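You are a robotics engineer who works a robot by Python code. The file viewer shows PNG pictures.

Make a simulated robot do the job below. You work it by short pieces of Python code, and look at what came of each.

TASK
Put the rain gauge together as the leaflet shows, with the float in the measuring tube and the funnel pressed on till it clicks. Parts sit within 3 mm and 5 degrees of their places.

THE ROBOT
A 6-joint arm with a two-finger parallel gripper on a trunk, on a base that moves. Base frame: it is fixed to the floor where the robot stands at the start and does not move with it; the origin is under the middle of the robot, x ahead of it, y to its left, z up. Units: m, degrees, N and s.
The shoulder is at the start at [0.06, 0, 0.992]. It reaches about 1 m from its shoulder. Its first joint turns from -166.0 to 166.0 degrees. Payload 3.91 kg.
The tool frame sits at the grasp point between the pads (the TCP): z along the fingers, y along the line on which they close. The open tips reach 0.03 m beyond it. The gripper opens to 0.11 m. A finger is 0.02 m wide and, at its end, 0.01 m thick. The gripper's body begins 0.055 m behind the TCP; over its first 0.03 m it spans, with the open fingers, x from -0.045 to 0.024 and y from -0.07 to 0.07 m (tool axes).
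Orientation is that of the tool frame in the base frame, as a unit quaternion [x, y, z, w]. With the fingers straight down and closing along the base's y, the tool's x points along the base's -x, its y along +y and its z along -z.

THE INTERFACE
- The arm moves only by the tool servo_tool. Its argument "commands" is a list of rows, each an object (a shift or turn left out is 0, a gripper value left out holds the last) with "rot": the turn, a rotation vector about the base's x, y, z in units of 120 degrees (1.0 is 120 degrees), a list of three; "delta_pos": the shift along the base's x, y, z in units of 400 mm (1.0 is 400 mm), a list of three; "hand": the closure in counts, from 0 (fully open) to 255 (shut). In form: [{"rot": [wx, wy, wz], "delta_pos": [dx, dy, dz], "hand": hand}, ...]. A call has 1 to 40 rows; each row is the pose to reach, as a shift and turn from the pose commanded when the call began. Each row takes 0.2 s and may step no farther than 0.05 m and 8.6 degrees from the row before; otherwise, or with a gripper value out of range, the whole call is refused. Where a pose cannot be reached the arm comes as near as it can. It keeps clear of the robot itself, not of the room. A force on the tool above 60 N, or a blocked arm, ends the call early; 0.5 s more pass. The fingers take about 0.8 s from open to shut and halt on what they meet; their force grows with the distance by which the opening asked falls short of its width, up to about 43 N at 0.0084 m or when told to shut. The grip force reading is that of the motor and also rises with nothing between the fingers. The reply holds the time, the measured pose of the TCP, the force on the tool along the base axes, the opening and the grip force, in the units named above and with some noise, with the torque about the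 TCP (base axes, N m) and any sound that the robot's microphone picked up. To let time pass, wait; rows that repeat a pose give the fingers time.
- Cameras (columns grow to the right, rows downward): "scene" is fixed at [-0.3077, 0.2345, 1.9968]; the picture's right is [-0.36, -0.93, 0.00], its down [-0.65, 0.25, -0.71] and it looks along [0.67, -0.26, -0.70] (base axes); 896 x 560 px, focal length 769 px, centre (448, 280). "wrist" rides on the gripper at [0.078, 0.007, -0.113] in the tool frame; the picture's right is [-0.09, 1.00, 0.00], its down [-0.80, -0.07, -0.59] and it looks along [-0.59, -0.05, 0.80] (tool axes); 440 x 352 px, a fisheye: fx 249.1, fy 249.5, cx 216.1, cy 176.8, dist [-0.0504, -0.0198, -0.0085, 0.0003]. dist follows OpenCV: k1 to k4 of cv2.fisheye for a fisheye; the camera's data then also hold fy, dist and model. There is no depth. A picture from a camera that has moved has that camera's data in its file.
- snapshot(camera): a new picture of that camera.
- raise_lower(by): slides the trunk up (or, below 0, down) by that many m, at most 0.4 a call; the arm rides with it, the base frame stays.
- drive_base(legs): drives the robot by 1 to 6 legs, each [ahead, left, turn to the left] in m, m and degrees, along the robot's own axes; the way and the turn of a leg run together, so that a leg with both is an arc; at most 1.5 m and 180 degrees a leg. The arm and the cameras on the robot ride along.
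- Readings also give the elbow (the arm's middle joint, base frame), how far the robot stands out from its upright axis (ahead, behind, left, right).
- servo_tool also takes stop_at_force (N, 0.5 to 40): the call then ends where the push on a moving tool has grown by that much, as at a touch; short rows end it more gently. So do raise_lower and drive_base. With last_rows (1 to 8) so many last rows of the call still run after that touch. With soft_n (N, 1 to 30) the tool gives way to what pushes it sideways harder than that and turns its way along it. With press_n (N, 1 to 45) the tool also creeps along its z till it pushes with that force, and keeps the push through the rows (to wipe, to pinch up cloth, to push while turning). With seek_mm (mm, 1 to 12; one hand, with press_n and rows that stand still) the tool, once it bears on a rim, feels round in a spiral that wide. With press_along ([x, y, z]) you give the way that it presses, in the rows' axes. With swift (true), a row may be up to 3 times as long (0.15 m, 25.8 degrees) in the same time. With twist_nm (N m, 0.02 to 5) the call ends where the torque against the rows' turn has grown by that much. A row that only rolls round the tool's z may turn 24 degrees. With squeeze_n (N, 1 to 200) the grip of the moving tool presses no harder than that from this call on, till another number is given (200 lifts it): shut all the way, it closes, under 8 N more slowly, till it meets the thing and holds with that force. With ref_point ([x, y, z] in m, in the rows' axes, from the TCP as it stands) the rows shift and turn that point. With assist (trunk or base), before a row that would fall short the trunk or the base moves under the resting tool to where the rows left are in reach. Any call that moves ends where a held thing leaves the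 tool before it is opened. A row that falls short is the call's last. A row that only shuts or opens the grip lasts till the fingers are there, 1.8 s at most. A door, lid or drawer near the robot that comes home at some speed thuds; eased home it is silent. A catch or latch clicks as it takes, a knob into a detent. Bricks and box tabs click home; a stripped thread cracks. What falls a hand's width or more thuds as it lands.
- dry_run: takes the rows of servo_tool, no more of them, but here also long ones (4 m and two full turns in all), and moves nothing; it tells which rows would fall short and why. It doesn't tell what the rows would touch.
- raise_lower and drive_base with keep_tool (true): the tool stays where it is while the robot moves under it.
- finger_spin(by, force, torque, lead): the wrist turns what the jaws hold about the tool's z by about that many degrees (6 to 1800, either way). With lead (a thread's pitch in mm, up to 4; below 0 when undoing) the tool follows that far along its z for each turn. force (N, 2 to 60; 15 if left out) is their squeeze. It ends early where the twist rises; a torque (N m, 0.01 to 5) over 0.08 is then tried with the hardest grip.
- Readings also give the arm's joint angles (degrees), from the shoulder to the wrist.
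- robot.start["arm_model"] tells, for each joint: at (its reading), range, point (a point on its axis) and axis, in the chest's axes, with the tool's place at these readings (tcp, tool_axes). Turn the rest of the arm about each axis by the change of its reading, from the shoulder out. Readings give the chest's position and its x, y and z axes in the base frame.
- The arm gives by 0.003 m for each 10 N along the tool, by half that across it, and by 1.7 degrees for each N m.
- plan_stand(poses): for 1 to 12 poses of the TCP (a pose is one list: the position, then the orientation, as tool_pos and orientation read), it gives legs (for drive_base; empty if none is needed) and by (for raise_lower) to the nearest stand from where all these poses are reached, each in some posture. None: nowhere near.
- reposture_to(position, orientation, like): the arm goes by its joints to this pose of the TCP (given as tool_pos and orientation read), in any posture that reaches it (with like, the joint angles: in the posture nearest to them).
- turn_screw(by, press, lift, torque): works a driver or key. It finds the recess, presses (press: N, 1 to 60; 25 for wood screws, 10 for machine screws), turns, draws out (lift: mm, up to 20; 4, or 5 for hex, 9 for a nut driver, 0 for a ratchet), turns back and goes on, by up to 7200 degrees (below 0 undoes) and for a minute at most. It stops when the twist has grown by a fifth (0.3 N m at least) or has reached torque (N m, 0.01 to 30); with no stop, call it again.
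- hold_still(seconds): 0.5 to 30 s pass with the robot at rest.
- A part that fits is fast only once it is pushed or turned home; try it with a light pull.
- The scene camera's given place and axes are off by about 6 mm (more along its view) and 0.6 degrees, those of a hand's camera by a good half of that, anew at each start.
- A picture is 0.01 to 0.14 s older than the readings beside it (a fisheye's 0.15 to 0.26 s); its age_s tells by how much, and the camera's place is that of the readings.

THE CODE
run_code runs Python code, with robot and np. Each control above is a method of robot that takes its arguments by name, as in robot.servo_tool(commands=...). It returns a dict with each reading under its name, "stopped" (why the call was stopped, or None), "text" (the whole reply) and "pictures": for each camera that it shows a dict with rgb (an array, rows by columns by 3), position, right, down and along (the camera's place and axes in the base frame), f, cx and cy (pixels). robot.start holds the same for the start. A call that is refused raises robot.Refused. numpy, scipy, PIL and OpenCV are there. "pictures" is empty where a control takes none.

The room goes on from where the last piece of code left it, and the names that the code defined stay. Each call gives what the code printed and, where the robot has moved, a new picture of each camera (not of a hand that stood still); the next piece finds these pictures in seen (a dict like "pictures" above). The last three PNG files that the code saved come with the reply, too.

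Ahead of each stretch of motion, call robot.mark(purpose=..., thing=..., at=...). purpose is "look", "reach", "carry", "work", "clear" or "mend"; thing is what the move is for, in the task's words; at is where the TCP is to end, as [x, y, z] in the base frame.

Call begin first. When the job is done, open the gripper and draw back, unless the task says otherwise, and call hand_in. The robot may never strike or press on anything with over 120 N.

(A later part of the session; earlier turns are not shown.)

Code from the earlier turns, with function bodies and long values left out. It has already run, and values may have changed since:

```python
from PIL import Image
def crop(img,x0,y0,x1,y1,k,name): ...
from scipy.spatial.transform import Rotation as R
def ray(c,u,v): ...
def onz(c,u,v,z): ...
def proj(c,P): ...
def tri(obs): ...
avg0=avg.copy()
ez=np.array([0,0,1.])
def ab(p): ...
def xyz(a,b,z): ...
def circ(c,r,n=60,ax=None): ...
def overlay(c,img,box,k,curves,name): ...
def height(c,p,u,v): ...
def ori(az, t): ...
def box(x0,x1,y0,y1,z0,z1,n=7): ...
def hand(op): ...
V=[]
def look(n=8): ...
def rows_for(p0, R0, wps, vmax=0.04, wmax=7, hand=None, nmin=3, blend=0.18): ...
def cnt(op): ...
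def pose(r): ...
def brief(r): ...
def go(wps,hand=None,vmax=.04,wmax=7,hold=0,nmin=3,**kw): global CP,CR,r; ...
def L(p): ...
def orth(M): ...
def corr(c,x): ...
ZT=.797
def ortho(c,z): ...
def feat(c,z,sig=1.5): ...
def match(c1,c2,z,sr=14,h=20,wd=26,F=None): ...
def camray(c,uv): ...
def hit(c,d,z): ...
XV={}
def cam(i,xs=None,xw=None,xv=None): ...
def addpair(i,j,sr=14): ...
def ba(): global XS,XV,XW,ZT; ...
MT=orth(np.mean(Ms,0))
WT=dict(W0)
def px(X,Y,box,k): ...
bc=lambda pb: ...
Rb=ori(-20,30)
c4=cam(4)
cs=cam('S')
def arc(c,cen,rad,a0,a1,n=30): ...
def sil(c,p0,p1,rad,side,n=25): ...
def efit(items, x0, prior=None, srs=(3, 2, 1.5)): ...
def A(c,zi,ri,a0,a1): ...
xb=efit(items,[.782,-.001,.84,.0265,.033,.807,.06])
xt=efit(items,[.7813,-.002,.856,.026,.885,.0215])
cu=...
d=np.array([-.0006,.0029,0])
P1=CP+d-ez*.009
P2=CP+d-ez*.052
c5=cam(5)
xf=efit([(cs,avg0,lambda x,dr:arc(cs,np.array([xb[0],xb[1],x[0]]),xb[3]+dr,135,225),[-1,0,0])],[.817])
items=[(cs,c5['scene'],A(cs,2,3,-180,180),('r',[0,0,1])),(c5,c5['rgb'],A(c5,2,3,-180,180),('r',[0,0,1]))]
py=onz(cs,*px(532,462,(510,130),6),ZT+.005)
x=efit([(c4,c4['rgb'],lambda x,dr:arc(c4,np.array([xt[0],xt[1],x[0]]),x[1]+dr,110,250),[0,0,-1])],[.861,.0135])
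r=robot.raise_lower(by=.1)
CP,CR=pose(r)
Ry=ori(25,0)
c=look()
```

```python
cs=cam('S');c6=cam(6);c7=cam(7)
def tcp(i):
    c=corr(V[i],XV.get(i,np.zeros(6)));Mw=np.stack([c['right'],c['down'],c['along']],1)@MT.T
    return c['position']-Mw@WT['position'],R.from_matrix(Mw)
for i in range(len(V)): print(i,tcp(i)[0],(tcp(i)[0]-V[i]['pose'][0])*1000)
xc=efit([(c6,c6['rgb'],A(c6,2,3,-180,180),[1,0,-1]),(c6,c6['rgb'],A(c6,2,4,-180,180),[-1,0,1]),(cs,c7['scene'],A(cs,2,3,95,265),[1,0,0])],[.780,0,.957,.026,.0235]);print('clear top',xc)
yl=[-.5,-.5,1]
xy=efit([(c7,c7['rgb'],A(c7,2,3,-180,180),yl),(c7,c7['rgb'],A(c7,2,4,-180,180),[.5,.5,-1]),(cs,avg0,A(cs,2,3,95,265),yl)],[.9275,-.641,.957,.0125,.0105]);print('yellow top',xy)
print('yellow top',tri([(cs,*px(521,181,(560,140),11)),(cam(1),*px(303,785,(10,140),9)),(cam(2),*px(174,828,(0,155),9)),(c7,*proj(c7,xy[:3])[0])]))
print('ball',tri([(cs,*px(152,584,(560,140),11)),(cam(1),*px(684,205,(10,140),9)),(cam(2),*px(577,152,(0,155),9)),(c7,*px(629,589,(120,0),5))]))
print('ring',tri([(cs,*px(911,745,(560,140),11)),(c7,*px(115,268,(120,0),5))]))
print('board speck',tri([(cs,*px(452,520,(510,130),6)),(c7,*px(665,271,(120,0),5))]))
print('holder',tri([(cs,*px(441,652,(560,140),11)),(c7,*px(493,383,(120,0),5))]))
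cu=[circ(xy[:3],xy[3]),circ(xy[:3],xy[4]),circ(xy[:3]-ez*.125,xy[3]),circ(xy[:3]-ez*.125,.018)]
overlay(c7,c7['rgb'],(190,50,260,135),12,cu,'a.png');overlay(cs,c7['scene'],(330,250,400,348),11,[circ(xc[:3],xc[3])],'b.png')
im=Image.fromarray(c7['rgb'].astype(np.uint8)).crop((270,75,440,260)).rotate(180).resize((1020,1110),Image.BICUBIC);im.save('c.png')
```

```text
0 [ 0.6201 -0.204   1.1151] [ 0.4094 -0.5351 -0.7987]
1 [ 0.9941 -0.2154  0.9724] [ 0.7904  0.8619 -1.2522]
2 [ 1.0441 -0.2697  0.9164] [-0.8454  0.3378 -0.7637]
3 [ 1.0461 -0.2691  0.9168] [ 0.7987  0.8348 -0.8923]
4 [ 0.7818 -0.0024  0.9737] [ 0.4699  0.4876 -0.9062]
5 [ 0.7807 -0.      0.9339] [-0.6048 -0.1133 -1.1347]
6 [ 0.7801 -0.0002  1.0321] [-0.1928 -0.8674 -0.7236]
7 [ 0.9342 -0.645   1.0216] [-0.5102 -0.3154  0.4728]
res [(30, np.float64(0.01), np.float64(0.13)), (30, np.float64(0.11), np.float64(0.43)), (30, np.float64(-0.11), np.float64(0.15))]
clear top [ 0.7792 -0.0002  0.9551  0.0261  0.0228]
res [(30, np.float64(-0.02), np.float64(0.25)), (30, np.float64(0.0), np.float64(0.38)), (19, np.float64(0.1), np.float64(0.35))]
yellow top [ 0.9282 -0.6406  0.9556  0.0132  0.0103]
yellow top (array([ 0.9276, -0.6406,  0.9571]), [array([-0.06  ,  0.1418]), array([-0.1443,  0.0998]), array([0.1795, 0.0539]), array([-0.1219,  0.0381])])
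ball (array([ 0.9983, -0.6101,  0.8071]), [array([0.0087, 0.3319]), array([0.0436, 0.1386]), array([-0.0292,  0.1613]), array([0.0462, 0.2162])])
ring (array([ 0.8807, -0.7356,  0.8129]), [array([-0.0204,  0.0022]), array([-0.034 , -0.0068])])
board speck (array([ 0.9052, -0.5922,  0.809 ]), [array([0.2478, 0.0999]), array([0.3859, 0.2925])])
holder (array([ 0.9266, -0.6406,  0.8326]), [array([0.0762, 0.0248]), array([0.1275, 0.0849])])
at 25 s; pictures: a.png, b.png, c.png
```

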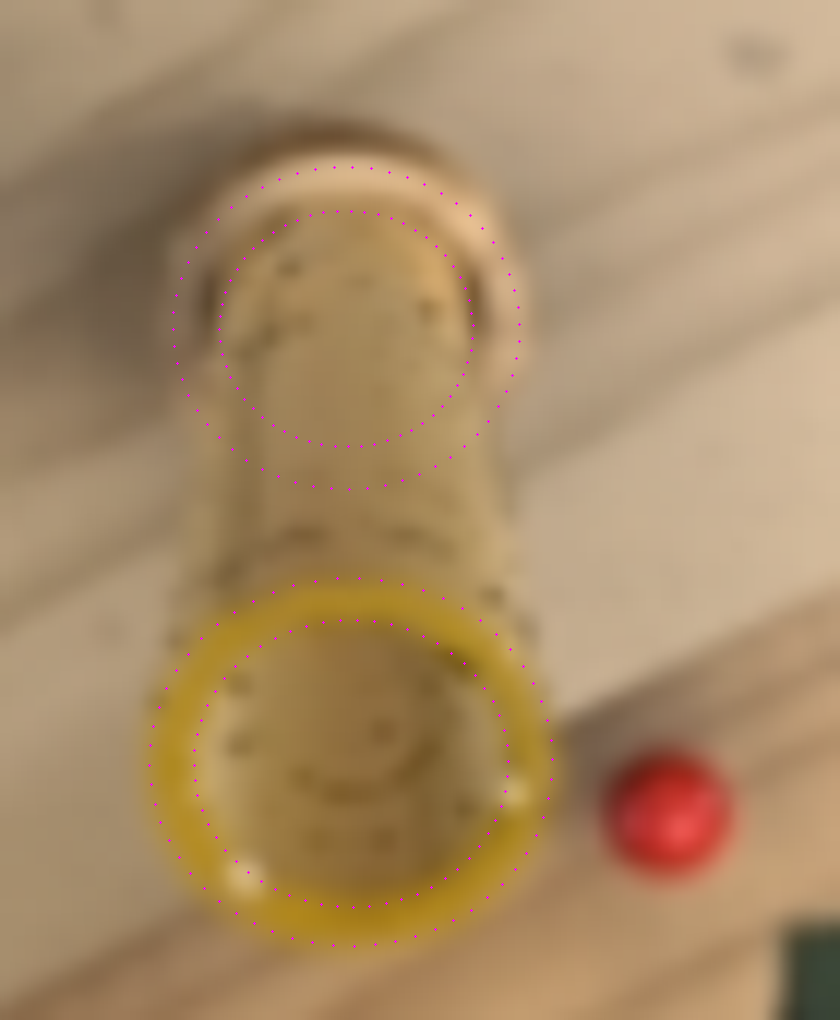

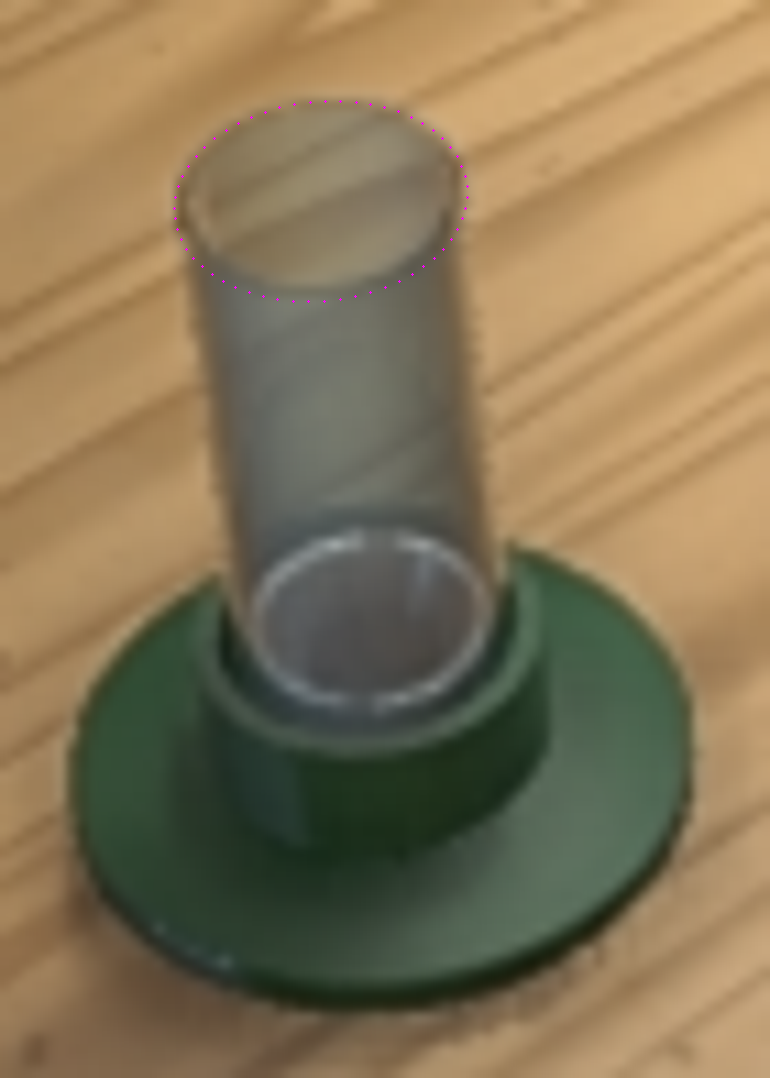

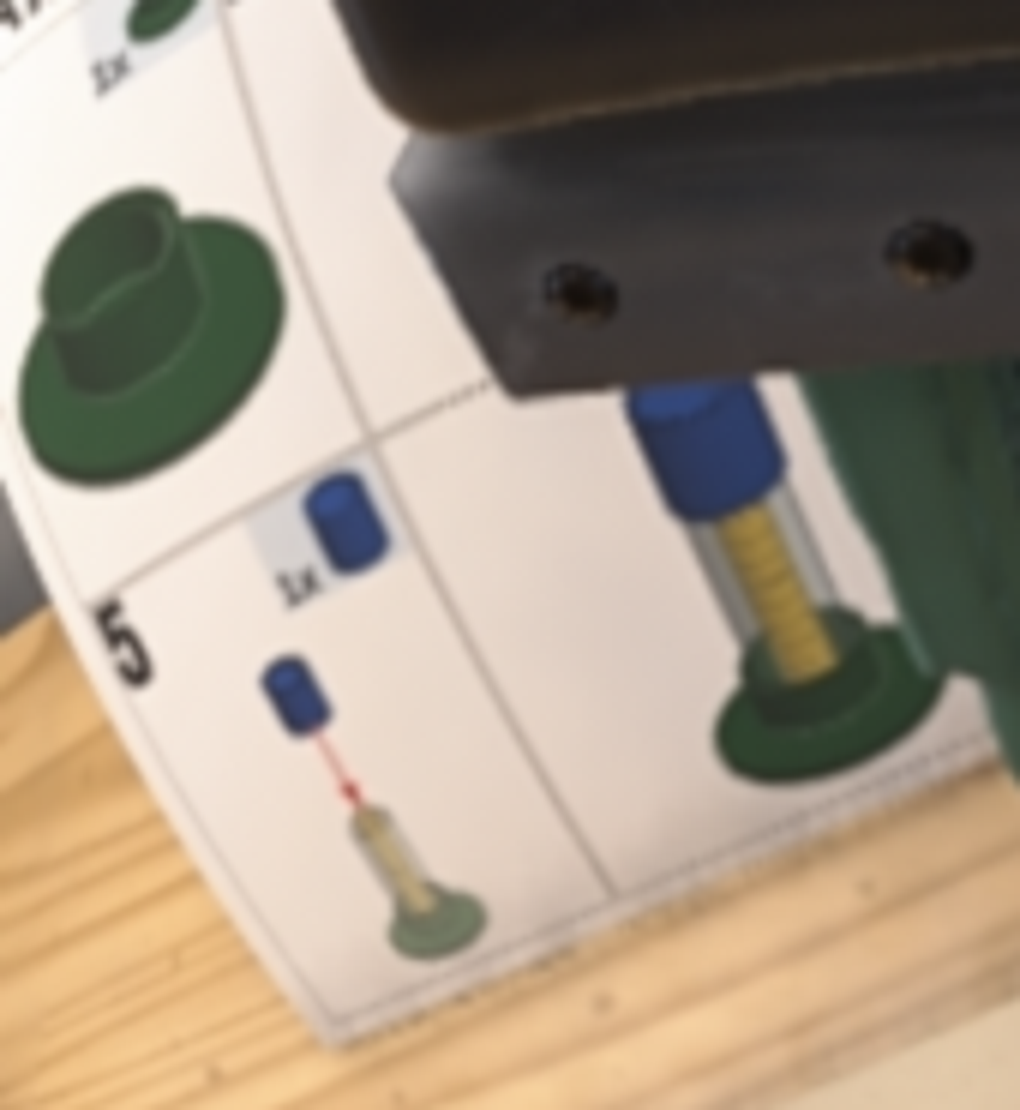

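```python
def sync():
    global CP,CR
    i=len(V)-1;p,q=tcp(i);CP=.65*p+.35*(V[i]['pose'][0]-ez*.0008);CR=q
sync()
Py=np.array([.9278,-.6406,.9758])
robot.mark(purpose='reach',thing='measuring tube',at=L(Py))
go([(Py+ez*.02,Ry),(Py,Ry)],vmax=.02)
c=look();c['pose']=pose(r);print(tcp(8)[0])
c8=cam(8)
xy2=efit([(c8,c8['rgb'],A(c8,2,3,-180,180),yl),(c7,c7['rgb'],A(c7,2,3,-180,180),yl),(cs,avg0,A(cs,2,3,95,265),yl)],[.9278,-.6406,.9565,.013]);print(xy2)
overlay(c8,c8['rgb'],(130,50,300,220),6,[circ(xy2[:3],xy2[3])],'a.png');crop(c8['scene'],570,110,650,220,9,'b.png')
```

```text
{'stopped': None, 'time_s': 26.7, 'tool_pos': [0.9268, -0.6409, 0.9769], 'orientation': [0.021, 1.0, -0.001, 0.001], 'force': [0.3, -0.1, 0.0], 'moment': [-0.03, -0.02, -0.02], 'grip_width': 0.0533, 'finger_force': 0.1, 'joint angles': [-0.4, 47.3, 0.0, 75.7, -0.3, 56.8, 2.5], 'trunk travel left (down, up)': [-0.507, 0.033]}
  >> joints allow a turn about the tool's z of: [170.0, -170.0]
err mm [-1.  -0.3  1.1] deg [-0.1168 -0.1123 -0.149 ]
[ 0.9265 -0.6392  0.9764]
res [(30, np.float64(0.02), np.float64(0.37)), (29, np.float64(-0.01), np.float64(0.85)), (23, np.float64(0.16), np.float64(0.67))]
[ 0.9281 -0.6414  0.9546  0.0132]
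at 27 s; pictures: scene, wrist, a.png, b.png
```

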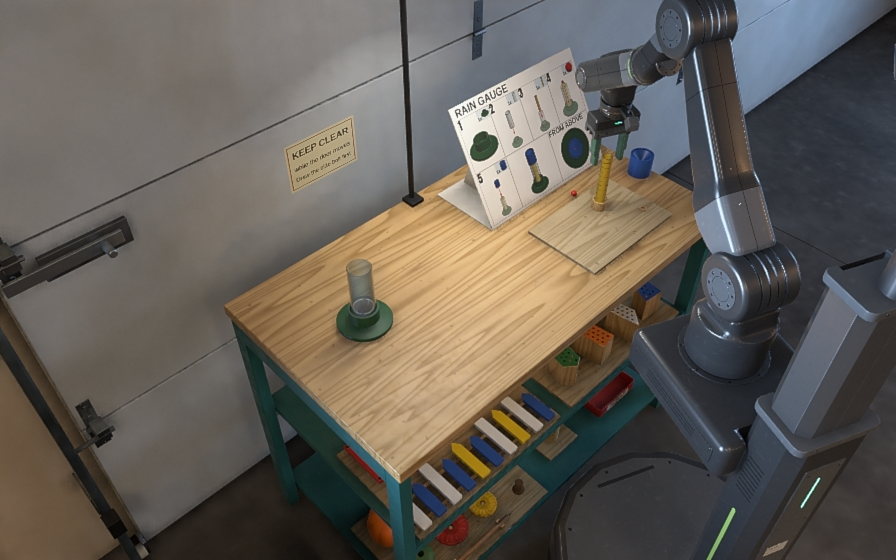

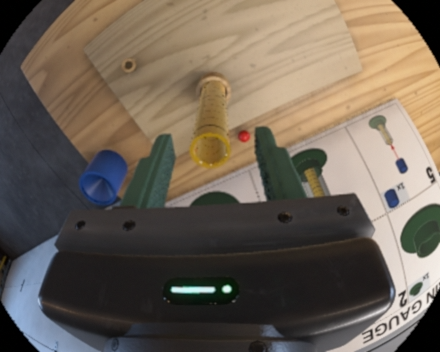

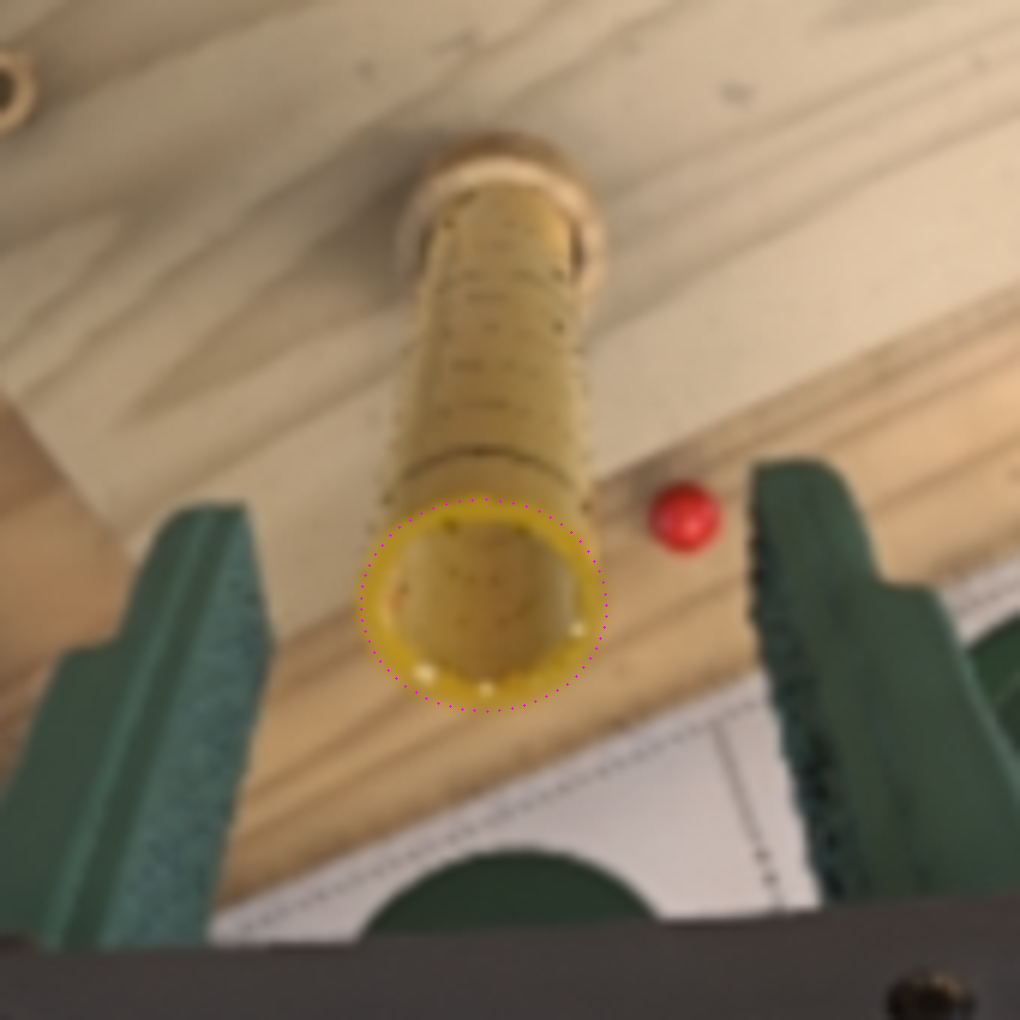

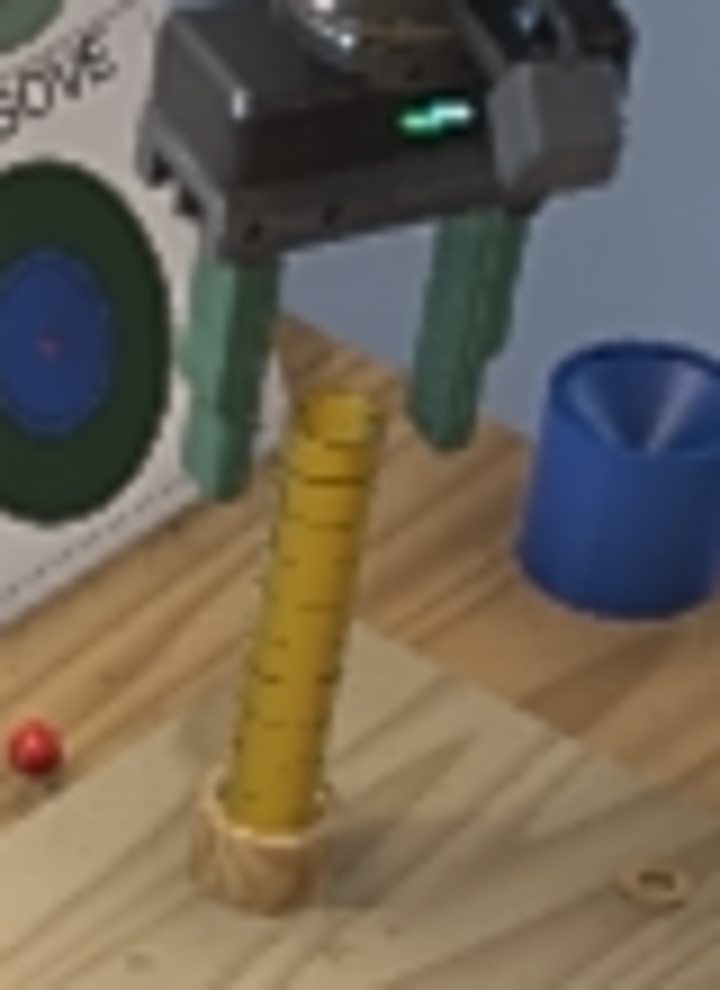

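```python
Py=CP+np.array([.001,-.002,-.0015])
go([(Py,Ry)],hand=255,nmin=2,hold=2,squeeze_n=22)
c=look();c['pose']=pose(r);print(tcp(9)[0])
c9=cam(9)
overlay(c9,c9['rgb'],(130,50,300,220),6,[circ(xy2[:3],xy2[3])],'a.png')
```

```text
{'stopped': None, 'time_s': 29.5, 'tool_pos': [0.9283, -0.6424, 0.9756], 'orientation': [0.02, 1.0, 0.002, -0.001], 'force': [0.1, 0.9, 4.5], 'moment': [0.11, 0.1, 0.01], 'grip_width': 0.0251, 'finger_force': 19.2, 'joint angles': [0.1, 47.7, 0.0, 75.1, 0.4, 57.3, 1.7], 'trunk travel left (down, up)': [-0.507, 0.033]}
  >> mean force: [-0.97, 0.59, 4.8]
  >> joints allow a turn about the tool's z of: [170.0, -170.0]
err mm [-0.5  0.2  1.3] deg [ 0.2313  0.11   -0.0344]
[ 0.9276 -0.6417  0.9763]
at 30 s; pictures: scene, wrist, a.png
```

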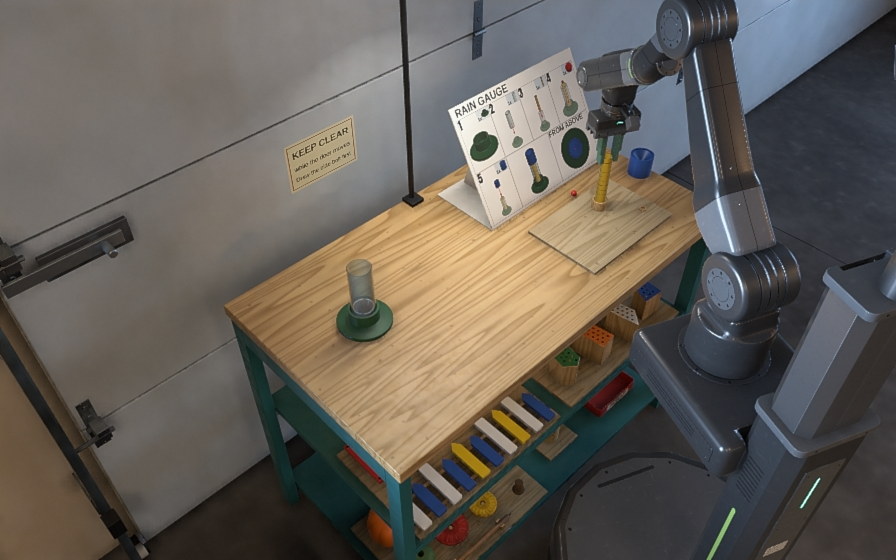

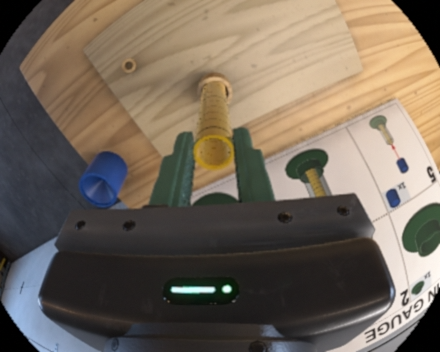

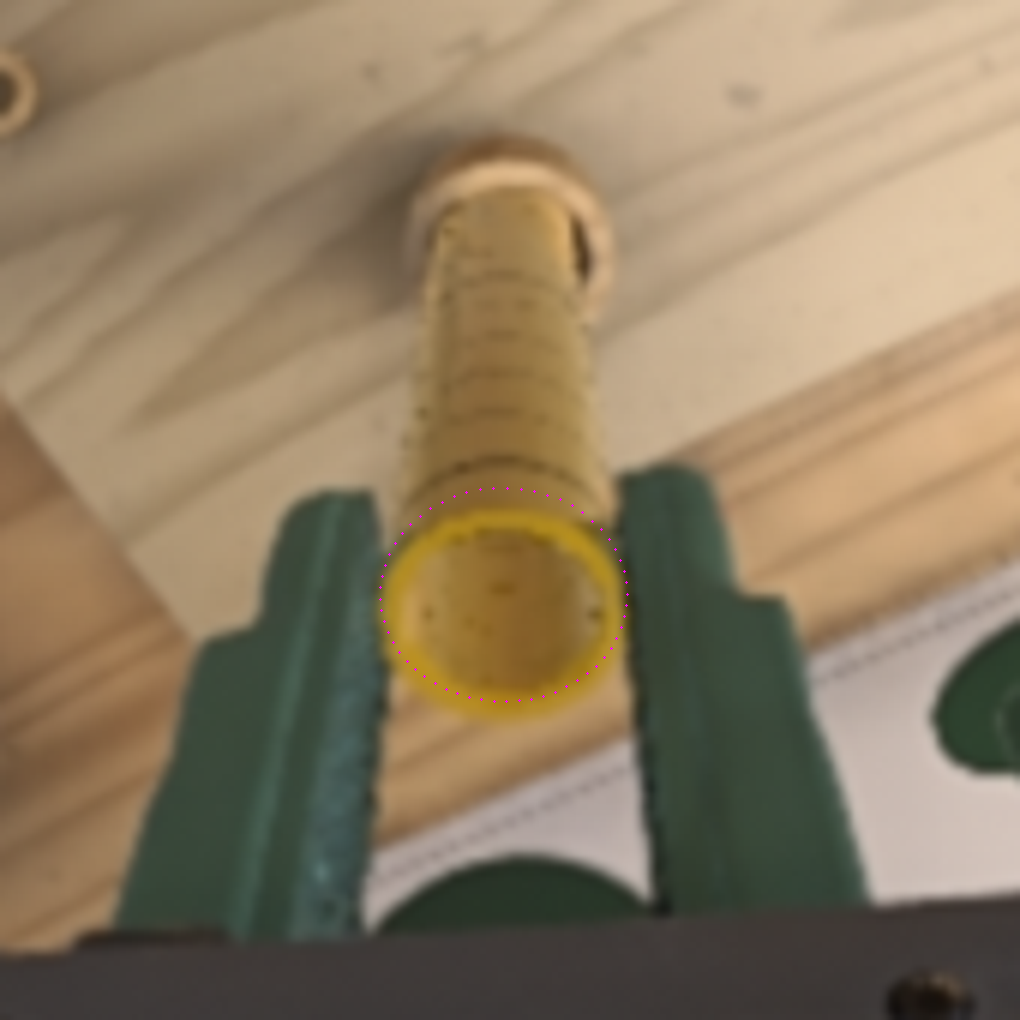

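```python
Rb=ori(-22,0);Ph=np.array([.7795,-.0002,1.142])
wps=[(CP+ez*.05,Ry),(np.array([.905,-.55,1.11]),ori(18,0)),(np.array([.82,-.17,1.147]),ori(-10,0)),(Ph,Rb)]
print(robot.dry_run(commands=rows_for(CP,CR,wps))['text'])
robot.mark(purpose='carry',thing='measuring tube',at=[.7795,-.0002,.988])
go(wps,vmax=.038,hold=1)
c=look();c['pose']=pose(r);print(tcp(10)[0])
for i in (8,9,10): addpair('S',i,6)
addpair(7,8,6);addpair(7,9,6);addpair(6,10,6);addpair(0,10,6);ba()
crop(c['rgb'],130,20,300,200,6,'a.png');crop(c['scene'],310,160,410,348,6,'b.png')
```

```text
every row is in reach
{'stopped': None, 'time_s': 35.2, 'tool_pos': [0.7799, 0.0005, 1.1429], 'orientation': [-0.379, 0.925, -0.002, 0.0], 'force': [0.0, -0.2, -1.0], 'moment': [-0.01, 0.0, 0.0], 'grip_width': 0.0251, 'finger_force': 19.6, 'joint angles': [-60.0, 58.0, 0.0, 26.3, -0.1, 95.8, 15.1], 'trunk travel left (down, up)': [-0.507, 0.033]}
  >> joints allow a turn about the tool's z of: [150.0, -180.0]
err mm [0.4 0.7 0.9] deg [-0.212  -0.0873 -0.1822]
[ 0.7784 -0.0011  1.1441]
('S', 8) 24; ('S', 9) 26; ('S', 10) 177; (7, 8) 24; (7, 9) 26; (6, 10) 79; (0, 10) 95; ('S', 0) 0.22; ('S', 1) 0.19; (0, 1) 0.22; ('S', 4) 0.24; (0, 4) 0.22; ('S', 5) 0.24; ('S', 6) 0.23; ('S', 7) 0.35; (0, 6) 0.39; (4, 6) 0.18; (0, 7) 0.22; ('S', 8) 0.44; ('S', 9) 0.26; ('S', 10) 0.25; (7, 8) 0.25; (7, 9) 0.25; (6, 10) 0.21; (0, 10) 0.25; 
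XS [ 2.0797  0.1061 -1.6745 -0.0572  0.0398  0.251 ] [1.3138 1.3193 1.3532 0.0431 0.0438 0.0336] 
XW [ 2.1772  1.3941 -3.6496  0.0143 -0.0589 -0.1072] [0.2617 0.3122 0.4633 0.059  0.0525 0.0449] 
ZT 0.7988268694525575 0.000562437727969914
0 [ 0.17  0.34 -0.14 -0.05  0.05  0.06]
1 [ 0.07 -0.51  0.22  0.09  0.07  0.06]
2 [-0.  0.  0.  0.  0. -0.]
3 [ 0.  0.  0.  0.  0. -0.]
4 [-0.21 -0.43 -0.47  0.06  0.01 -0.07]
5 [-0.04 -0.23  0.02  0.02 -0.02 -0.06]
6 [-0.2   0.41 -0.4  -0.06 -0.09 -0.11]
7 [-0.19  0.09 -0.43  0.04 -0.07  0.03]
8 [ 0.1   0.63 -0.46 -0.08 -0.02  0.01]
9 [ 0.13 -0.21  0.22  0.04 -0.01  0.  ]
10 [ 0.42 -0.01  0.88 -0.07  0.1   0.06]
at 35 s; pictures: scene, wrist, a.png, b.png
```

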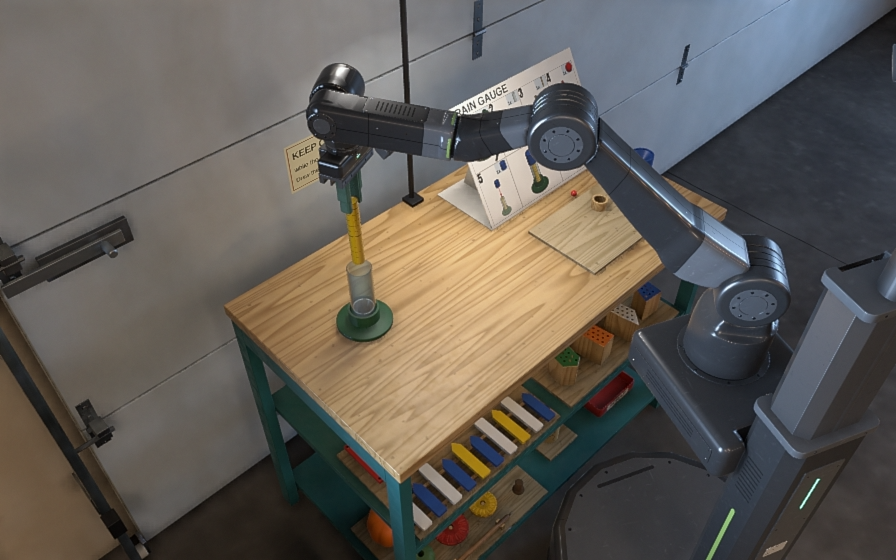

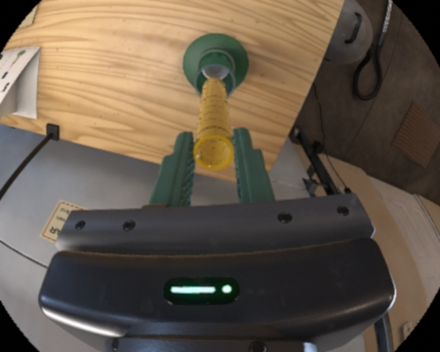

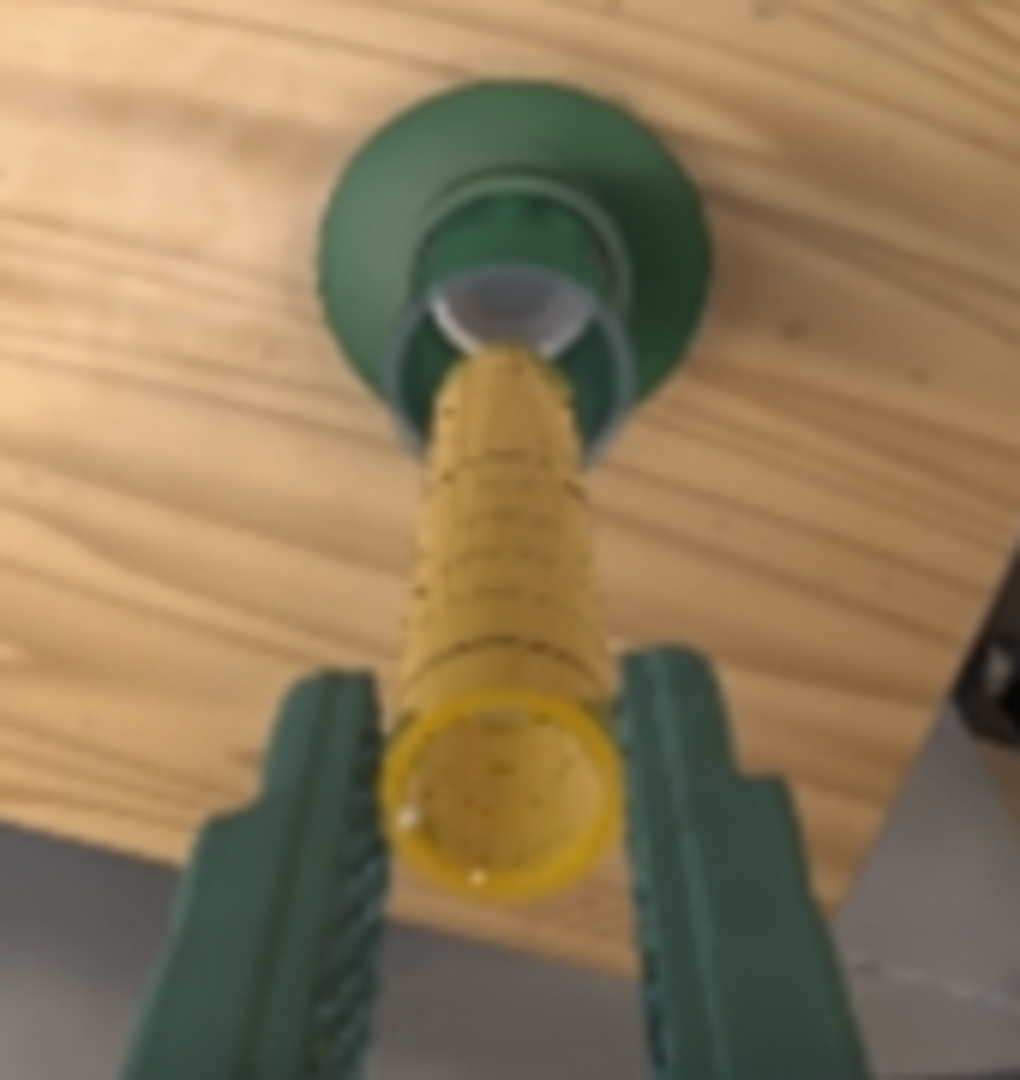

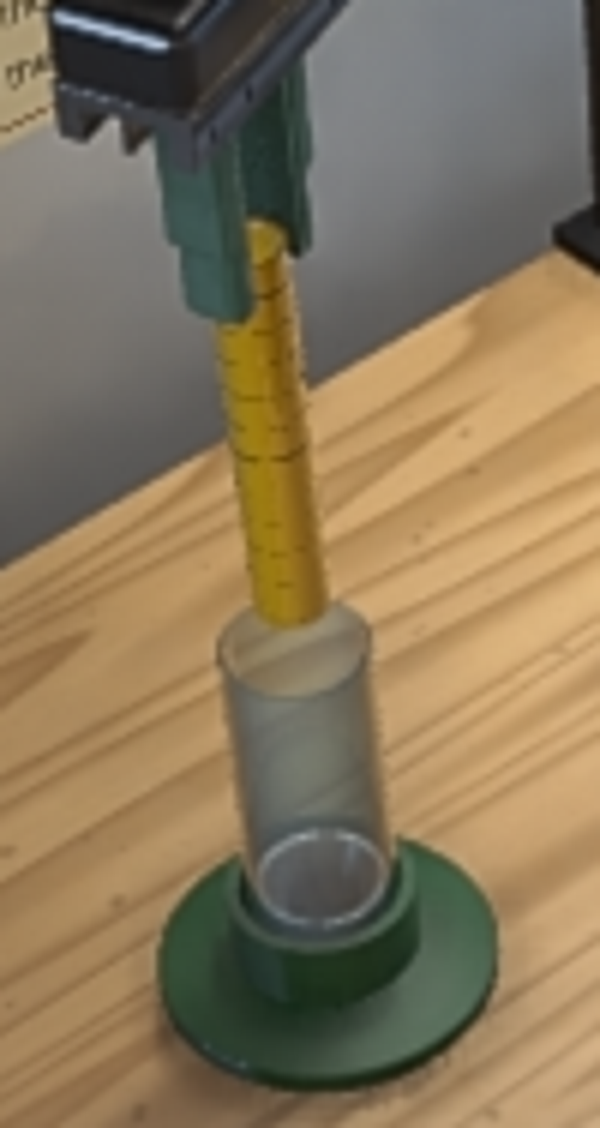

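```python
cs=cam('S');c6=cam(6);c10=cam(10);sc=c10['scene'];wi=c10['rgb']
xc=efit([(c6,c6['rgb'],A(c6,2,3,-180,180),[1,0,-1]),(c10,wi,A(c10,2,3,-70,70),[0,0,-1]),(cs,V[7]['scene'],A(cs,2,3,95,265),[1,0,0])],[.7795,0,.9555,.026]);print('clear top',xc)
def SL(c,side,t0,t1): return lambda x,dr:sil(c,x[:3]+t0*(x[3:6]-x[:3]),x[:3]+t1*(x[3:6]-x[:3]),x[6]+dr,side)
items=[(c10,wi,lambda x,dr:arc(c10,x[3:6],x[6]+dr,-180,180),yl),(c10,wi,lambda x,dr:arc(c10,x[:3],x[6]+dr,-85,85),yl),(cs,sc,lambda x,dr:arc(cs,x[:3],x[6]+dr,-85,85),[0,0,1]),
 (cs,sc,SL(cs,1,0,.7),[0,0,1]),(cs,sc,SL(cs,-1,0,.7),[0,0,1])]
xy=efit(items,[.779,0,.973,.779,0,1.123,.013]);print(xy,tcp(10)[0])
cu=[circ(xy[:3],xy[6],30),circ(xy[3:6],xy[6],30),circ(xc[:3],xc[3])]
overlay(c10,wi,(170,40,260,180),8,cu,'a.png');overlay(cs,sc,(330,185,390,290),11,cu,'b.png')
```

```text
res [(30, np.float64(-0.0), np.float64(0.13)), (29, np.float64(0.0), np.float64(0.18)), (30, np.float64(-0.04), np.float64(0.13))]
clear top [ 0.7794 -0.0004  0.9553  0.0261]
res [(30, np.float64(-0.12), np.float64(0.23)), (30, np.float64(-0.12), np.float64(0.2)), (30, np.float64(0.11), np.float64(0.26)), (22, np.float64(0.81), np.float64(0.39)), (25, np.float64(0.19), np.float64(0.43))]
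[ 0.7798 -0.001   0.9759  0.7783 -0.0002  1.1272  0.0127] [ 0.7784 -0.0001  1.1435]
at 35 s; pictures: a.png, b.png
```

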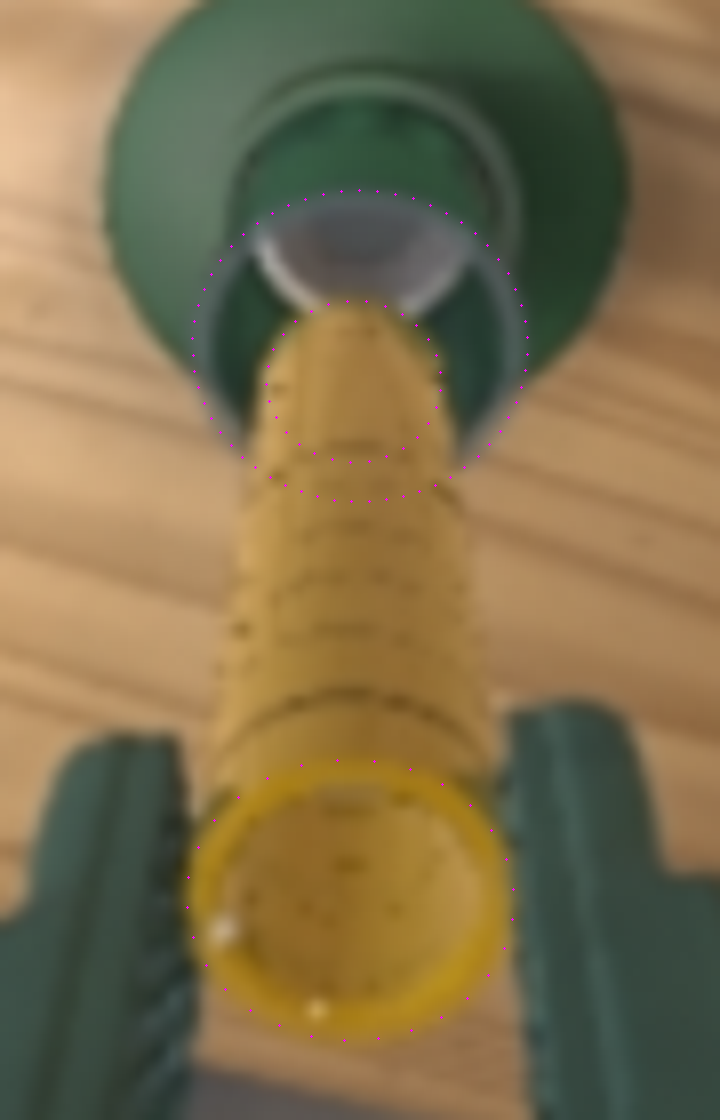

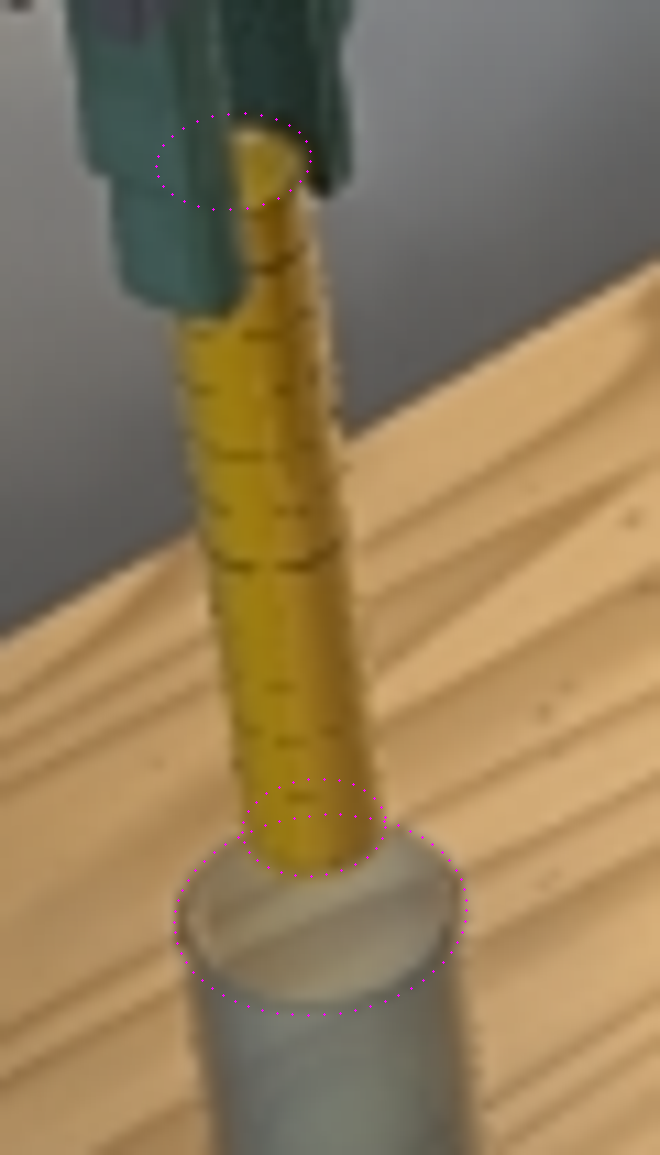

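```python
P0=CP+np.array([0,.0005,0])
robot.mark(purpose='carry',thing='measuring tube',at=L(P0-ez*.1555))
go([(P0-ez*.126,Rb)],vmax=.022)
go([(P0-ez*.16,Rb)],vmax=.005,stop_at_force=5)
c=look();c['pose']=pose(r);print(tcp(11)[0])
crop(c['rgb'],130,20,300,200,6,'a.png');crop(c['scene'],320,220,400,348,9,'b.png')
```

```text
{'stopped': None, 'time_s': 37.3, 'tool_pos': [0.7784, 0.0005, 1.0164], 'orientation': [-0.379, 0.925, -0.002, 0.0], 'force': [-0.5, -0.1, -1.6], 'moment': [-0.01, -0.02, 0.03], 'grip_width': 0.0251, 'finger_force': 19.7, 'joint angles': [-60.0, 62.1, 0.0, 38.5, -0.1, 79.4, 15.2], 'trunk travel left (down, up)': [-0.507, 0.033]}
  >> joints allow a turn about the tool's z of: [150.0, -180.0]
err mm [-1.1  0.2  0.4] deg [-0.212  -0.0873 -0.1822]
{'stopped': "stopped in row 9: the force on the tool changed by as much as was asked; the commanded pose now lies on the row's line, as far along as the tool got", 'time_s': 39.7, 'tool_pos': [0.7793, 0.0011, 0.9887], 'orientation': [-0.379, 0.925, -0.002, 0.001], 'force': [0.3, -0.2, -0.1], 'moment': [0.01, -0.03, -0.03], 'grip_width': 0.0251, 'finger_force': 19.3, 'joint angles': [-60.0, 63.8, 0.0, 39.6, -0.2, 76.5, 15.2], 'trunk travel left (down, up)': [-0.507, 0.033]}
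  >> joints allow a turn about the tool's z of: [150.0, -180.0]
  >> stopped in row 9: the force on the tool changed by as much as was asked; the commanded pose now lies on the row's line, as far along as the tool got
err mm [-0.2  0.8  6.7] deg [-0.1684 -0.1933 -0.1822]
[ 0.7785 -0.0005  0.9887]
at 40 s; pictures: scene, wrist, a.png, b.png
```

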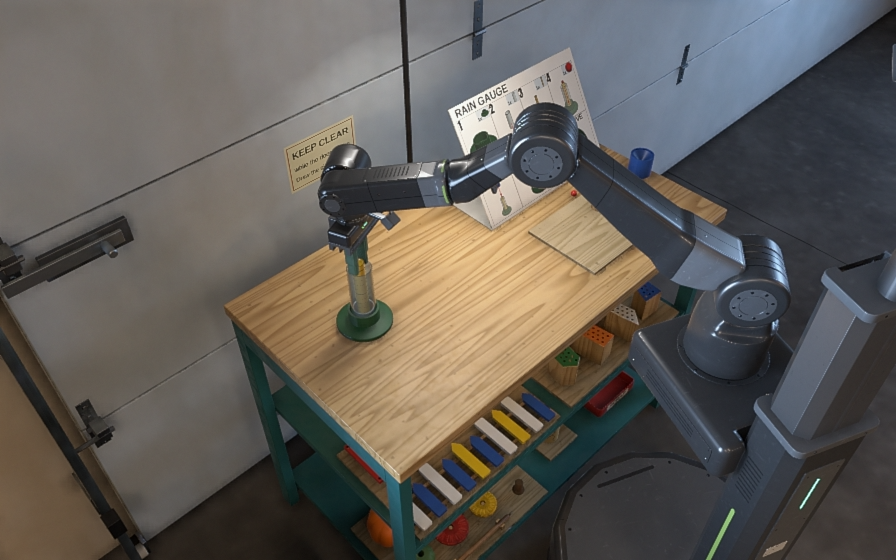

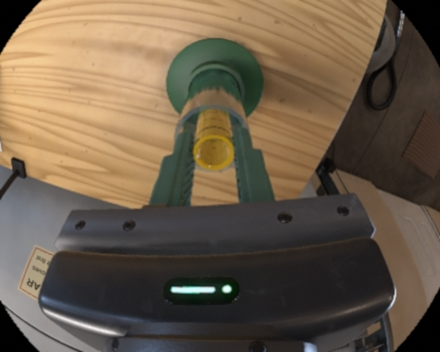

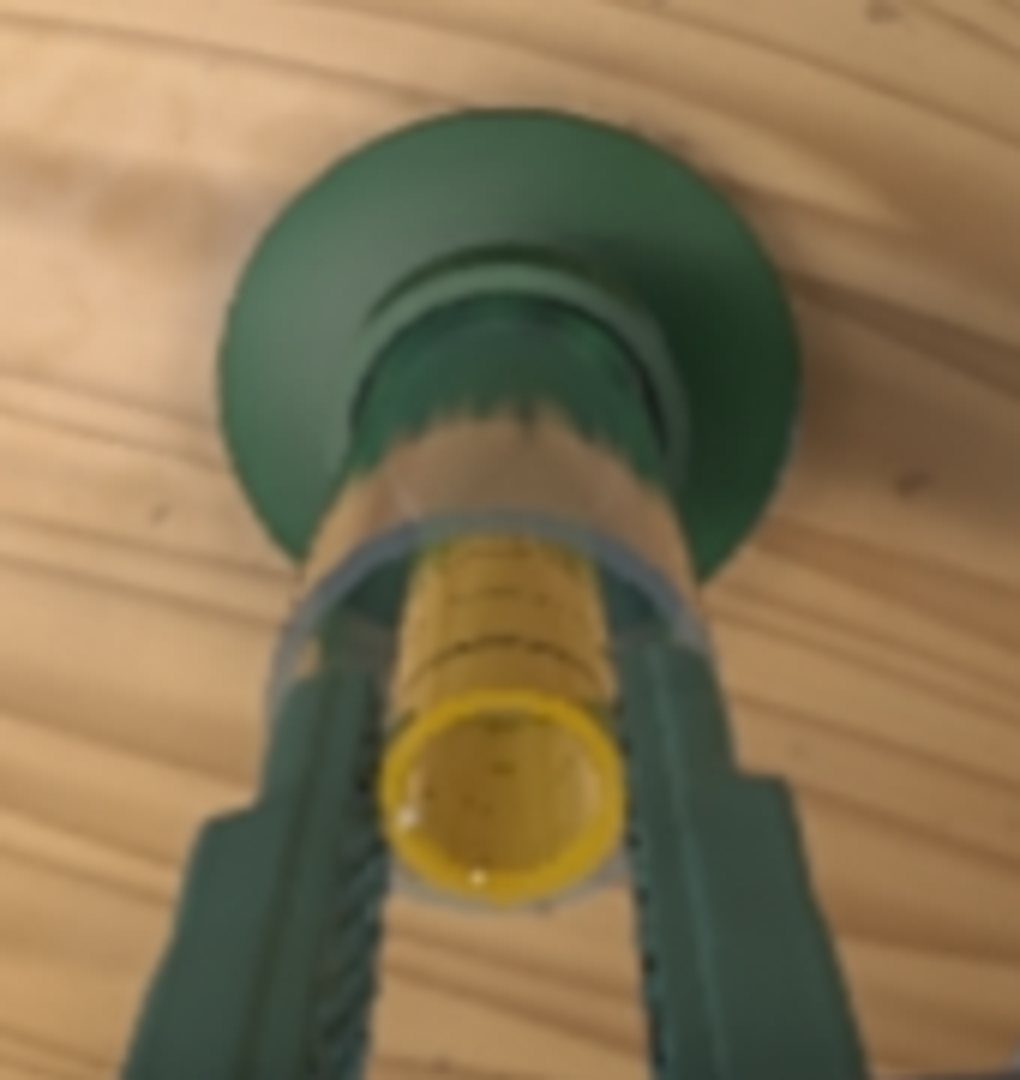

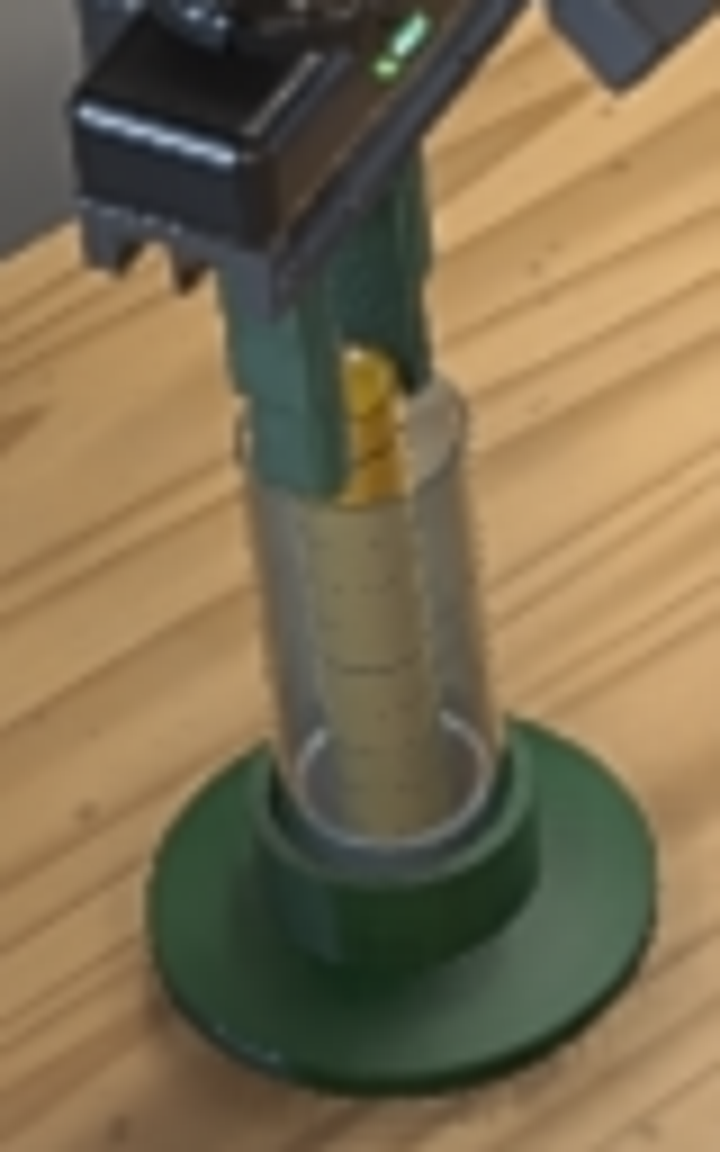

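```python
c7=cam(7);c8=cam(8);c9=cam(9)
ball,e=tri([(cs,*px(152,584,(560,140),11)),(cam(1),*px(684,205,(10,140),9)),(c7,*px(629,589,(120,0),5)),(c8,*px(685,517,(130,50),6))]);print(ball,ab(ball),e)
print('board edge',ab(onz(c7,*px(700,497,(120,0),5),.807)),ab(onz(c7,*px(350,672,(120,0),5),.807)))
sync();P0=CP.copy()
robot.mark(purpose='clear',thing='measuring tube',at=L(P0+ez*.045))
r=robot.servo_tool(commands=[{'hand':cnt(.042)}])
go([(P0+ez*.045,Rb)],vmax=.03)
c=look();c['pose']=pose(r)
Rf=ori(0,0)
robot.mark(purpose='reach',thing='float',at=L(ball+ez*.026))
go([(np.array([.83,-.18,1.035]),ori(-16,0)),(np.array([.945,-.52,.96]),ori(-3,0)),(ball+ez*.062,Rf)],vmax=.043)
c=look();c['pose']=pose(r)
for i in (11,12,13): addpair('S',i,6)
addpair(10,11,6);addpair(10,12,6);addpair(8,13,6);ba()
crop(V[12]['rgb'],130,20,300,200,6,'a.png');crop(V[13]['rgb'],130,40,300,210,6,'b.png')
```

```text
[ 0.9983 -0.6107  0.8072] [0.2904 0.837  0.8072] [array([0.0911, 0.2998]), array([-0.0664,  0.1232]), array([-0.1012,  0.1906]), array([0.3024, 0.2971])]
board edge [0.2744 0.806  0.807 ] [0.2731 0.9211 0.807 ]
{'stopped': None, 'time_s': 42.0, 'tool_pos': [0.7773, 0.0006, 1.0329], 'orientation': [-0.381, 0.924, 0.002, -0.001], 'force': [0.2, -0.4, -0.3], 'moment': [-0.02, 0.02, 0.02], 'grip_width': 0.0421, 'finger_force': 0.0, 'joint angles': [-60.0, 61.1, 0.0, 37.7, 0.3, 81.1, 14.8], 'trunk travel left (down, up)': [-0.507, 0.033]}
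  >> joints allow a turn about the tool's z of: [150.0, -180.0]
err mm [-1.5041  0.5605 -0.5092] deg [0.1684 0.1933 0.0735]
{'stopped': None, 'time_s': 46.9, 'tool_pos': [0.9975, -0.6098, 0.8696], 'orientation': [-0.199, 0.98, 0.003, -0.003], 'force': [-0.3, 0.1, -0.1], 'moment': [-0.02, -0.03, 0.01], 'grip_width': 0.0421, 'finger_force': 0.1, 'joint angles': [-2.9, 63.8, 0.0, 61.8, 0.4, 54.6, -20.6], 'trunk travel left (down, up)': [-0.507, 0.033]}
  >> joints allow a turn about the tool's z of: [190.0, -150.0]
err mm [-0.7607  0.9065  0.4239] deg [0.2692 0.4048 0.214 ]
('S', 11) 144; ('S', 12) 161; ('S', 13) 1; (10, 11) 149; (10, 12) 163; (8, 13) 1; ('S', 0) 0.21; ('S', 1) 0.23; (0, 1) 0.26; ('S', 4) 0.26; (0, 4) 0.22; ('S', 5) 0.24; ('S', 6) 0.22; ('S', 7) 0.34; (0, 6) 0.39; (4, 6) 0.18; (0, 7) 0.25; ('S', 8) 0.45; ('S', 9) 0.26; ('S', 10) 0.23; (7, 8) 0.26; (7, 9) 0.25; (6, 10) 0.21; (0, 10) 0.24; ('S', 11) 0.23; ('S', 12) 0.16; (10, 11) 0.17; (10, 12) 0.17; 
XS [ 1.9177  0.5184 -0.7324 -0.0375  0.0519  0.2406] [1.1862 1.1606 1.2569 0.0375 0.0401 0.0313] 
XW [ 2.1502  1.6341 -3.7435  0.0549 -0.0506 -0.136 ] [0.248  0.2943 0.4398 0.0526 0.0468 0.0415] 
ZT 0.7991990605242368 0.0005297671418024638
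0 [ 0.11  0.3  -0.13 -0.07  0.04  0.08]
1 [-0.03 -0.49  0.27  0.07  0.06  0.06]
2 [ 0. -0.  0.  0. -0.  0.]
3 [ 0. -0.  0.  0. -0. -0.]
4 [-0.19 -0.45 -0.62  0.05  0.   -0.06]
5 [-0.02 -0.24 -0.14  0.01 -0.04 -0.05]
6 [-0.17  0.39 -0.5  -0.06 -0.1  -0.09]
7 [-0.17  0.11 -0.44  0.03 -0.06  0.05]
8 [ 0.12  0.66 -0.49 -0.08 -0.02  0.03]
9 [ 0.15 -0.19  0.19  0.04 -0.    0.02]
10 [ 0.61 -0.2   0.93 -0.07  0.07  0.06]
11 [0.12 0.35 1.03 0.01 0.1  0.02]
12 [-0.32  0.13 -0.66  0.03 -0.03 -0.12]
13 [ 0.  0.  0. -0. -0. -0.]
at 47 s; pictures: scene, wrist, a.png, b.png
```

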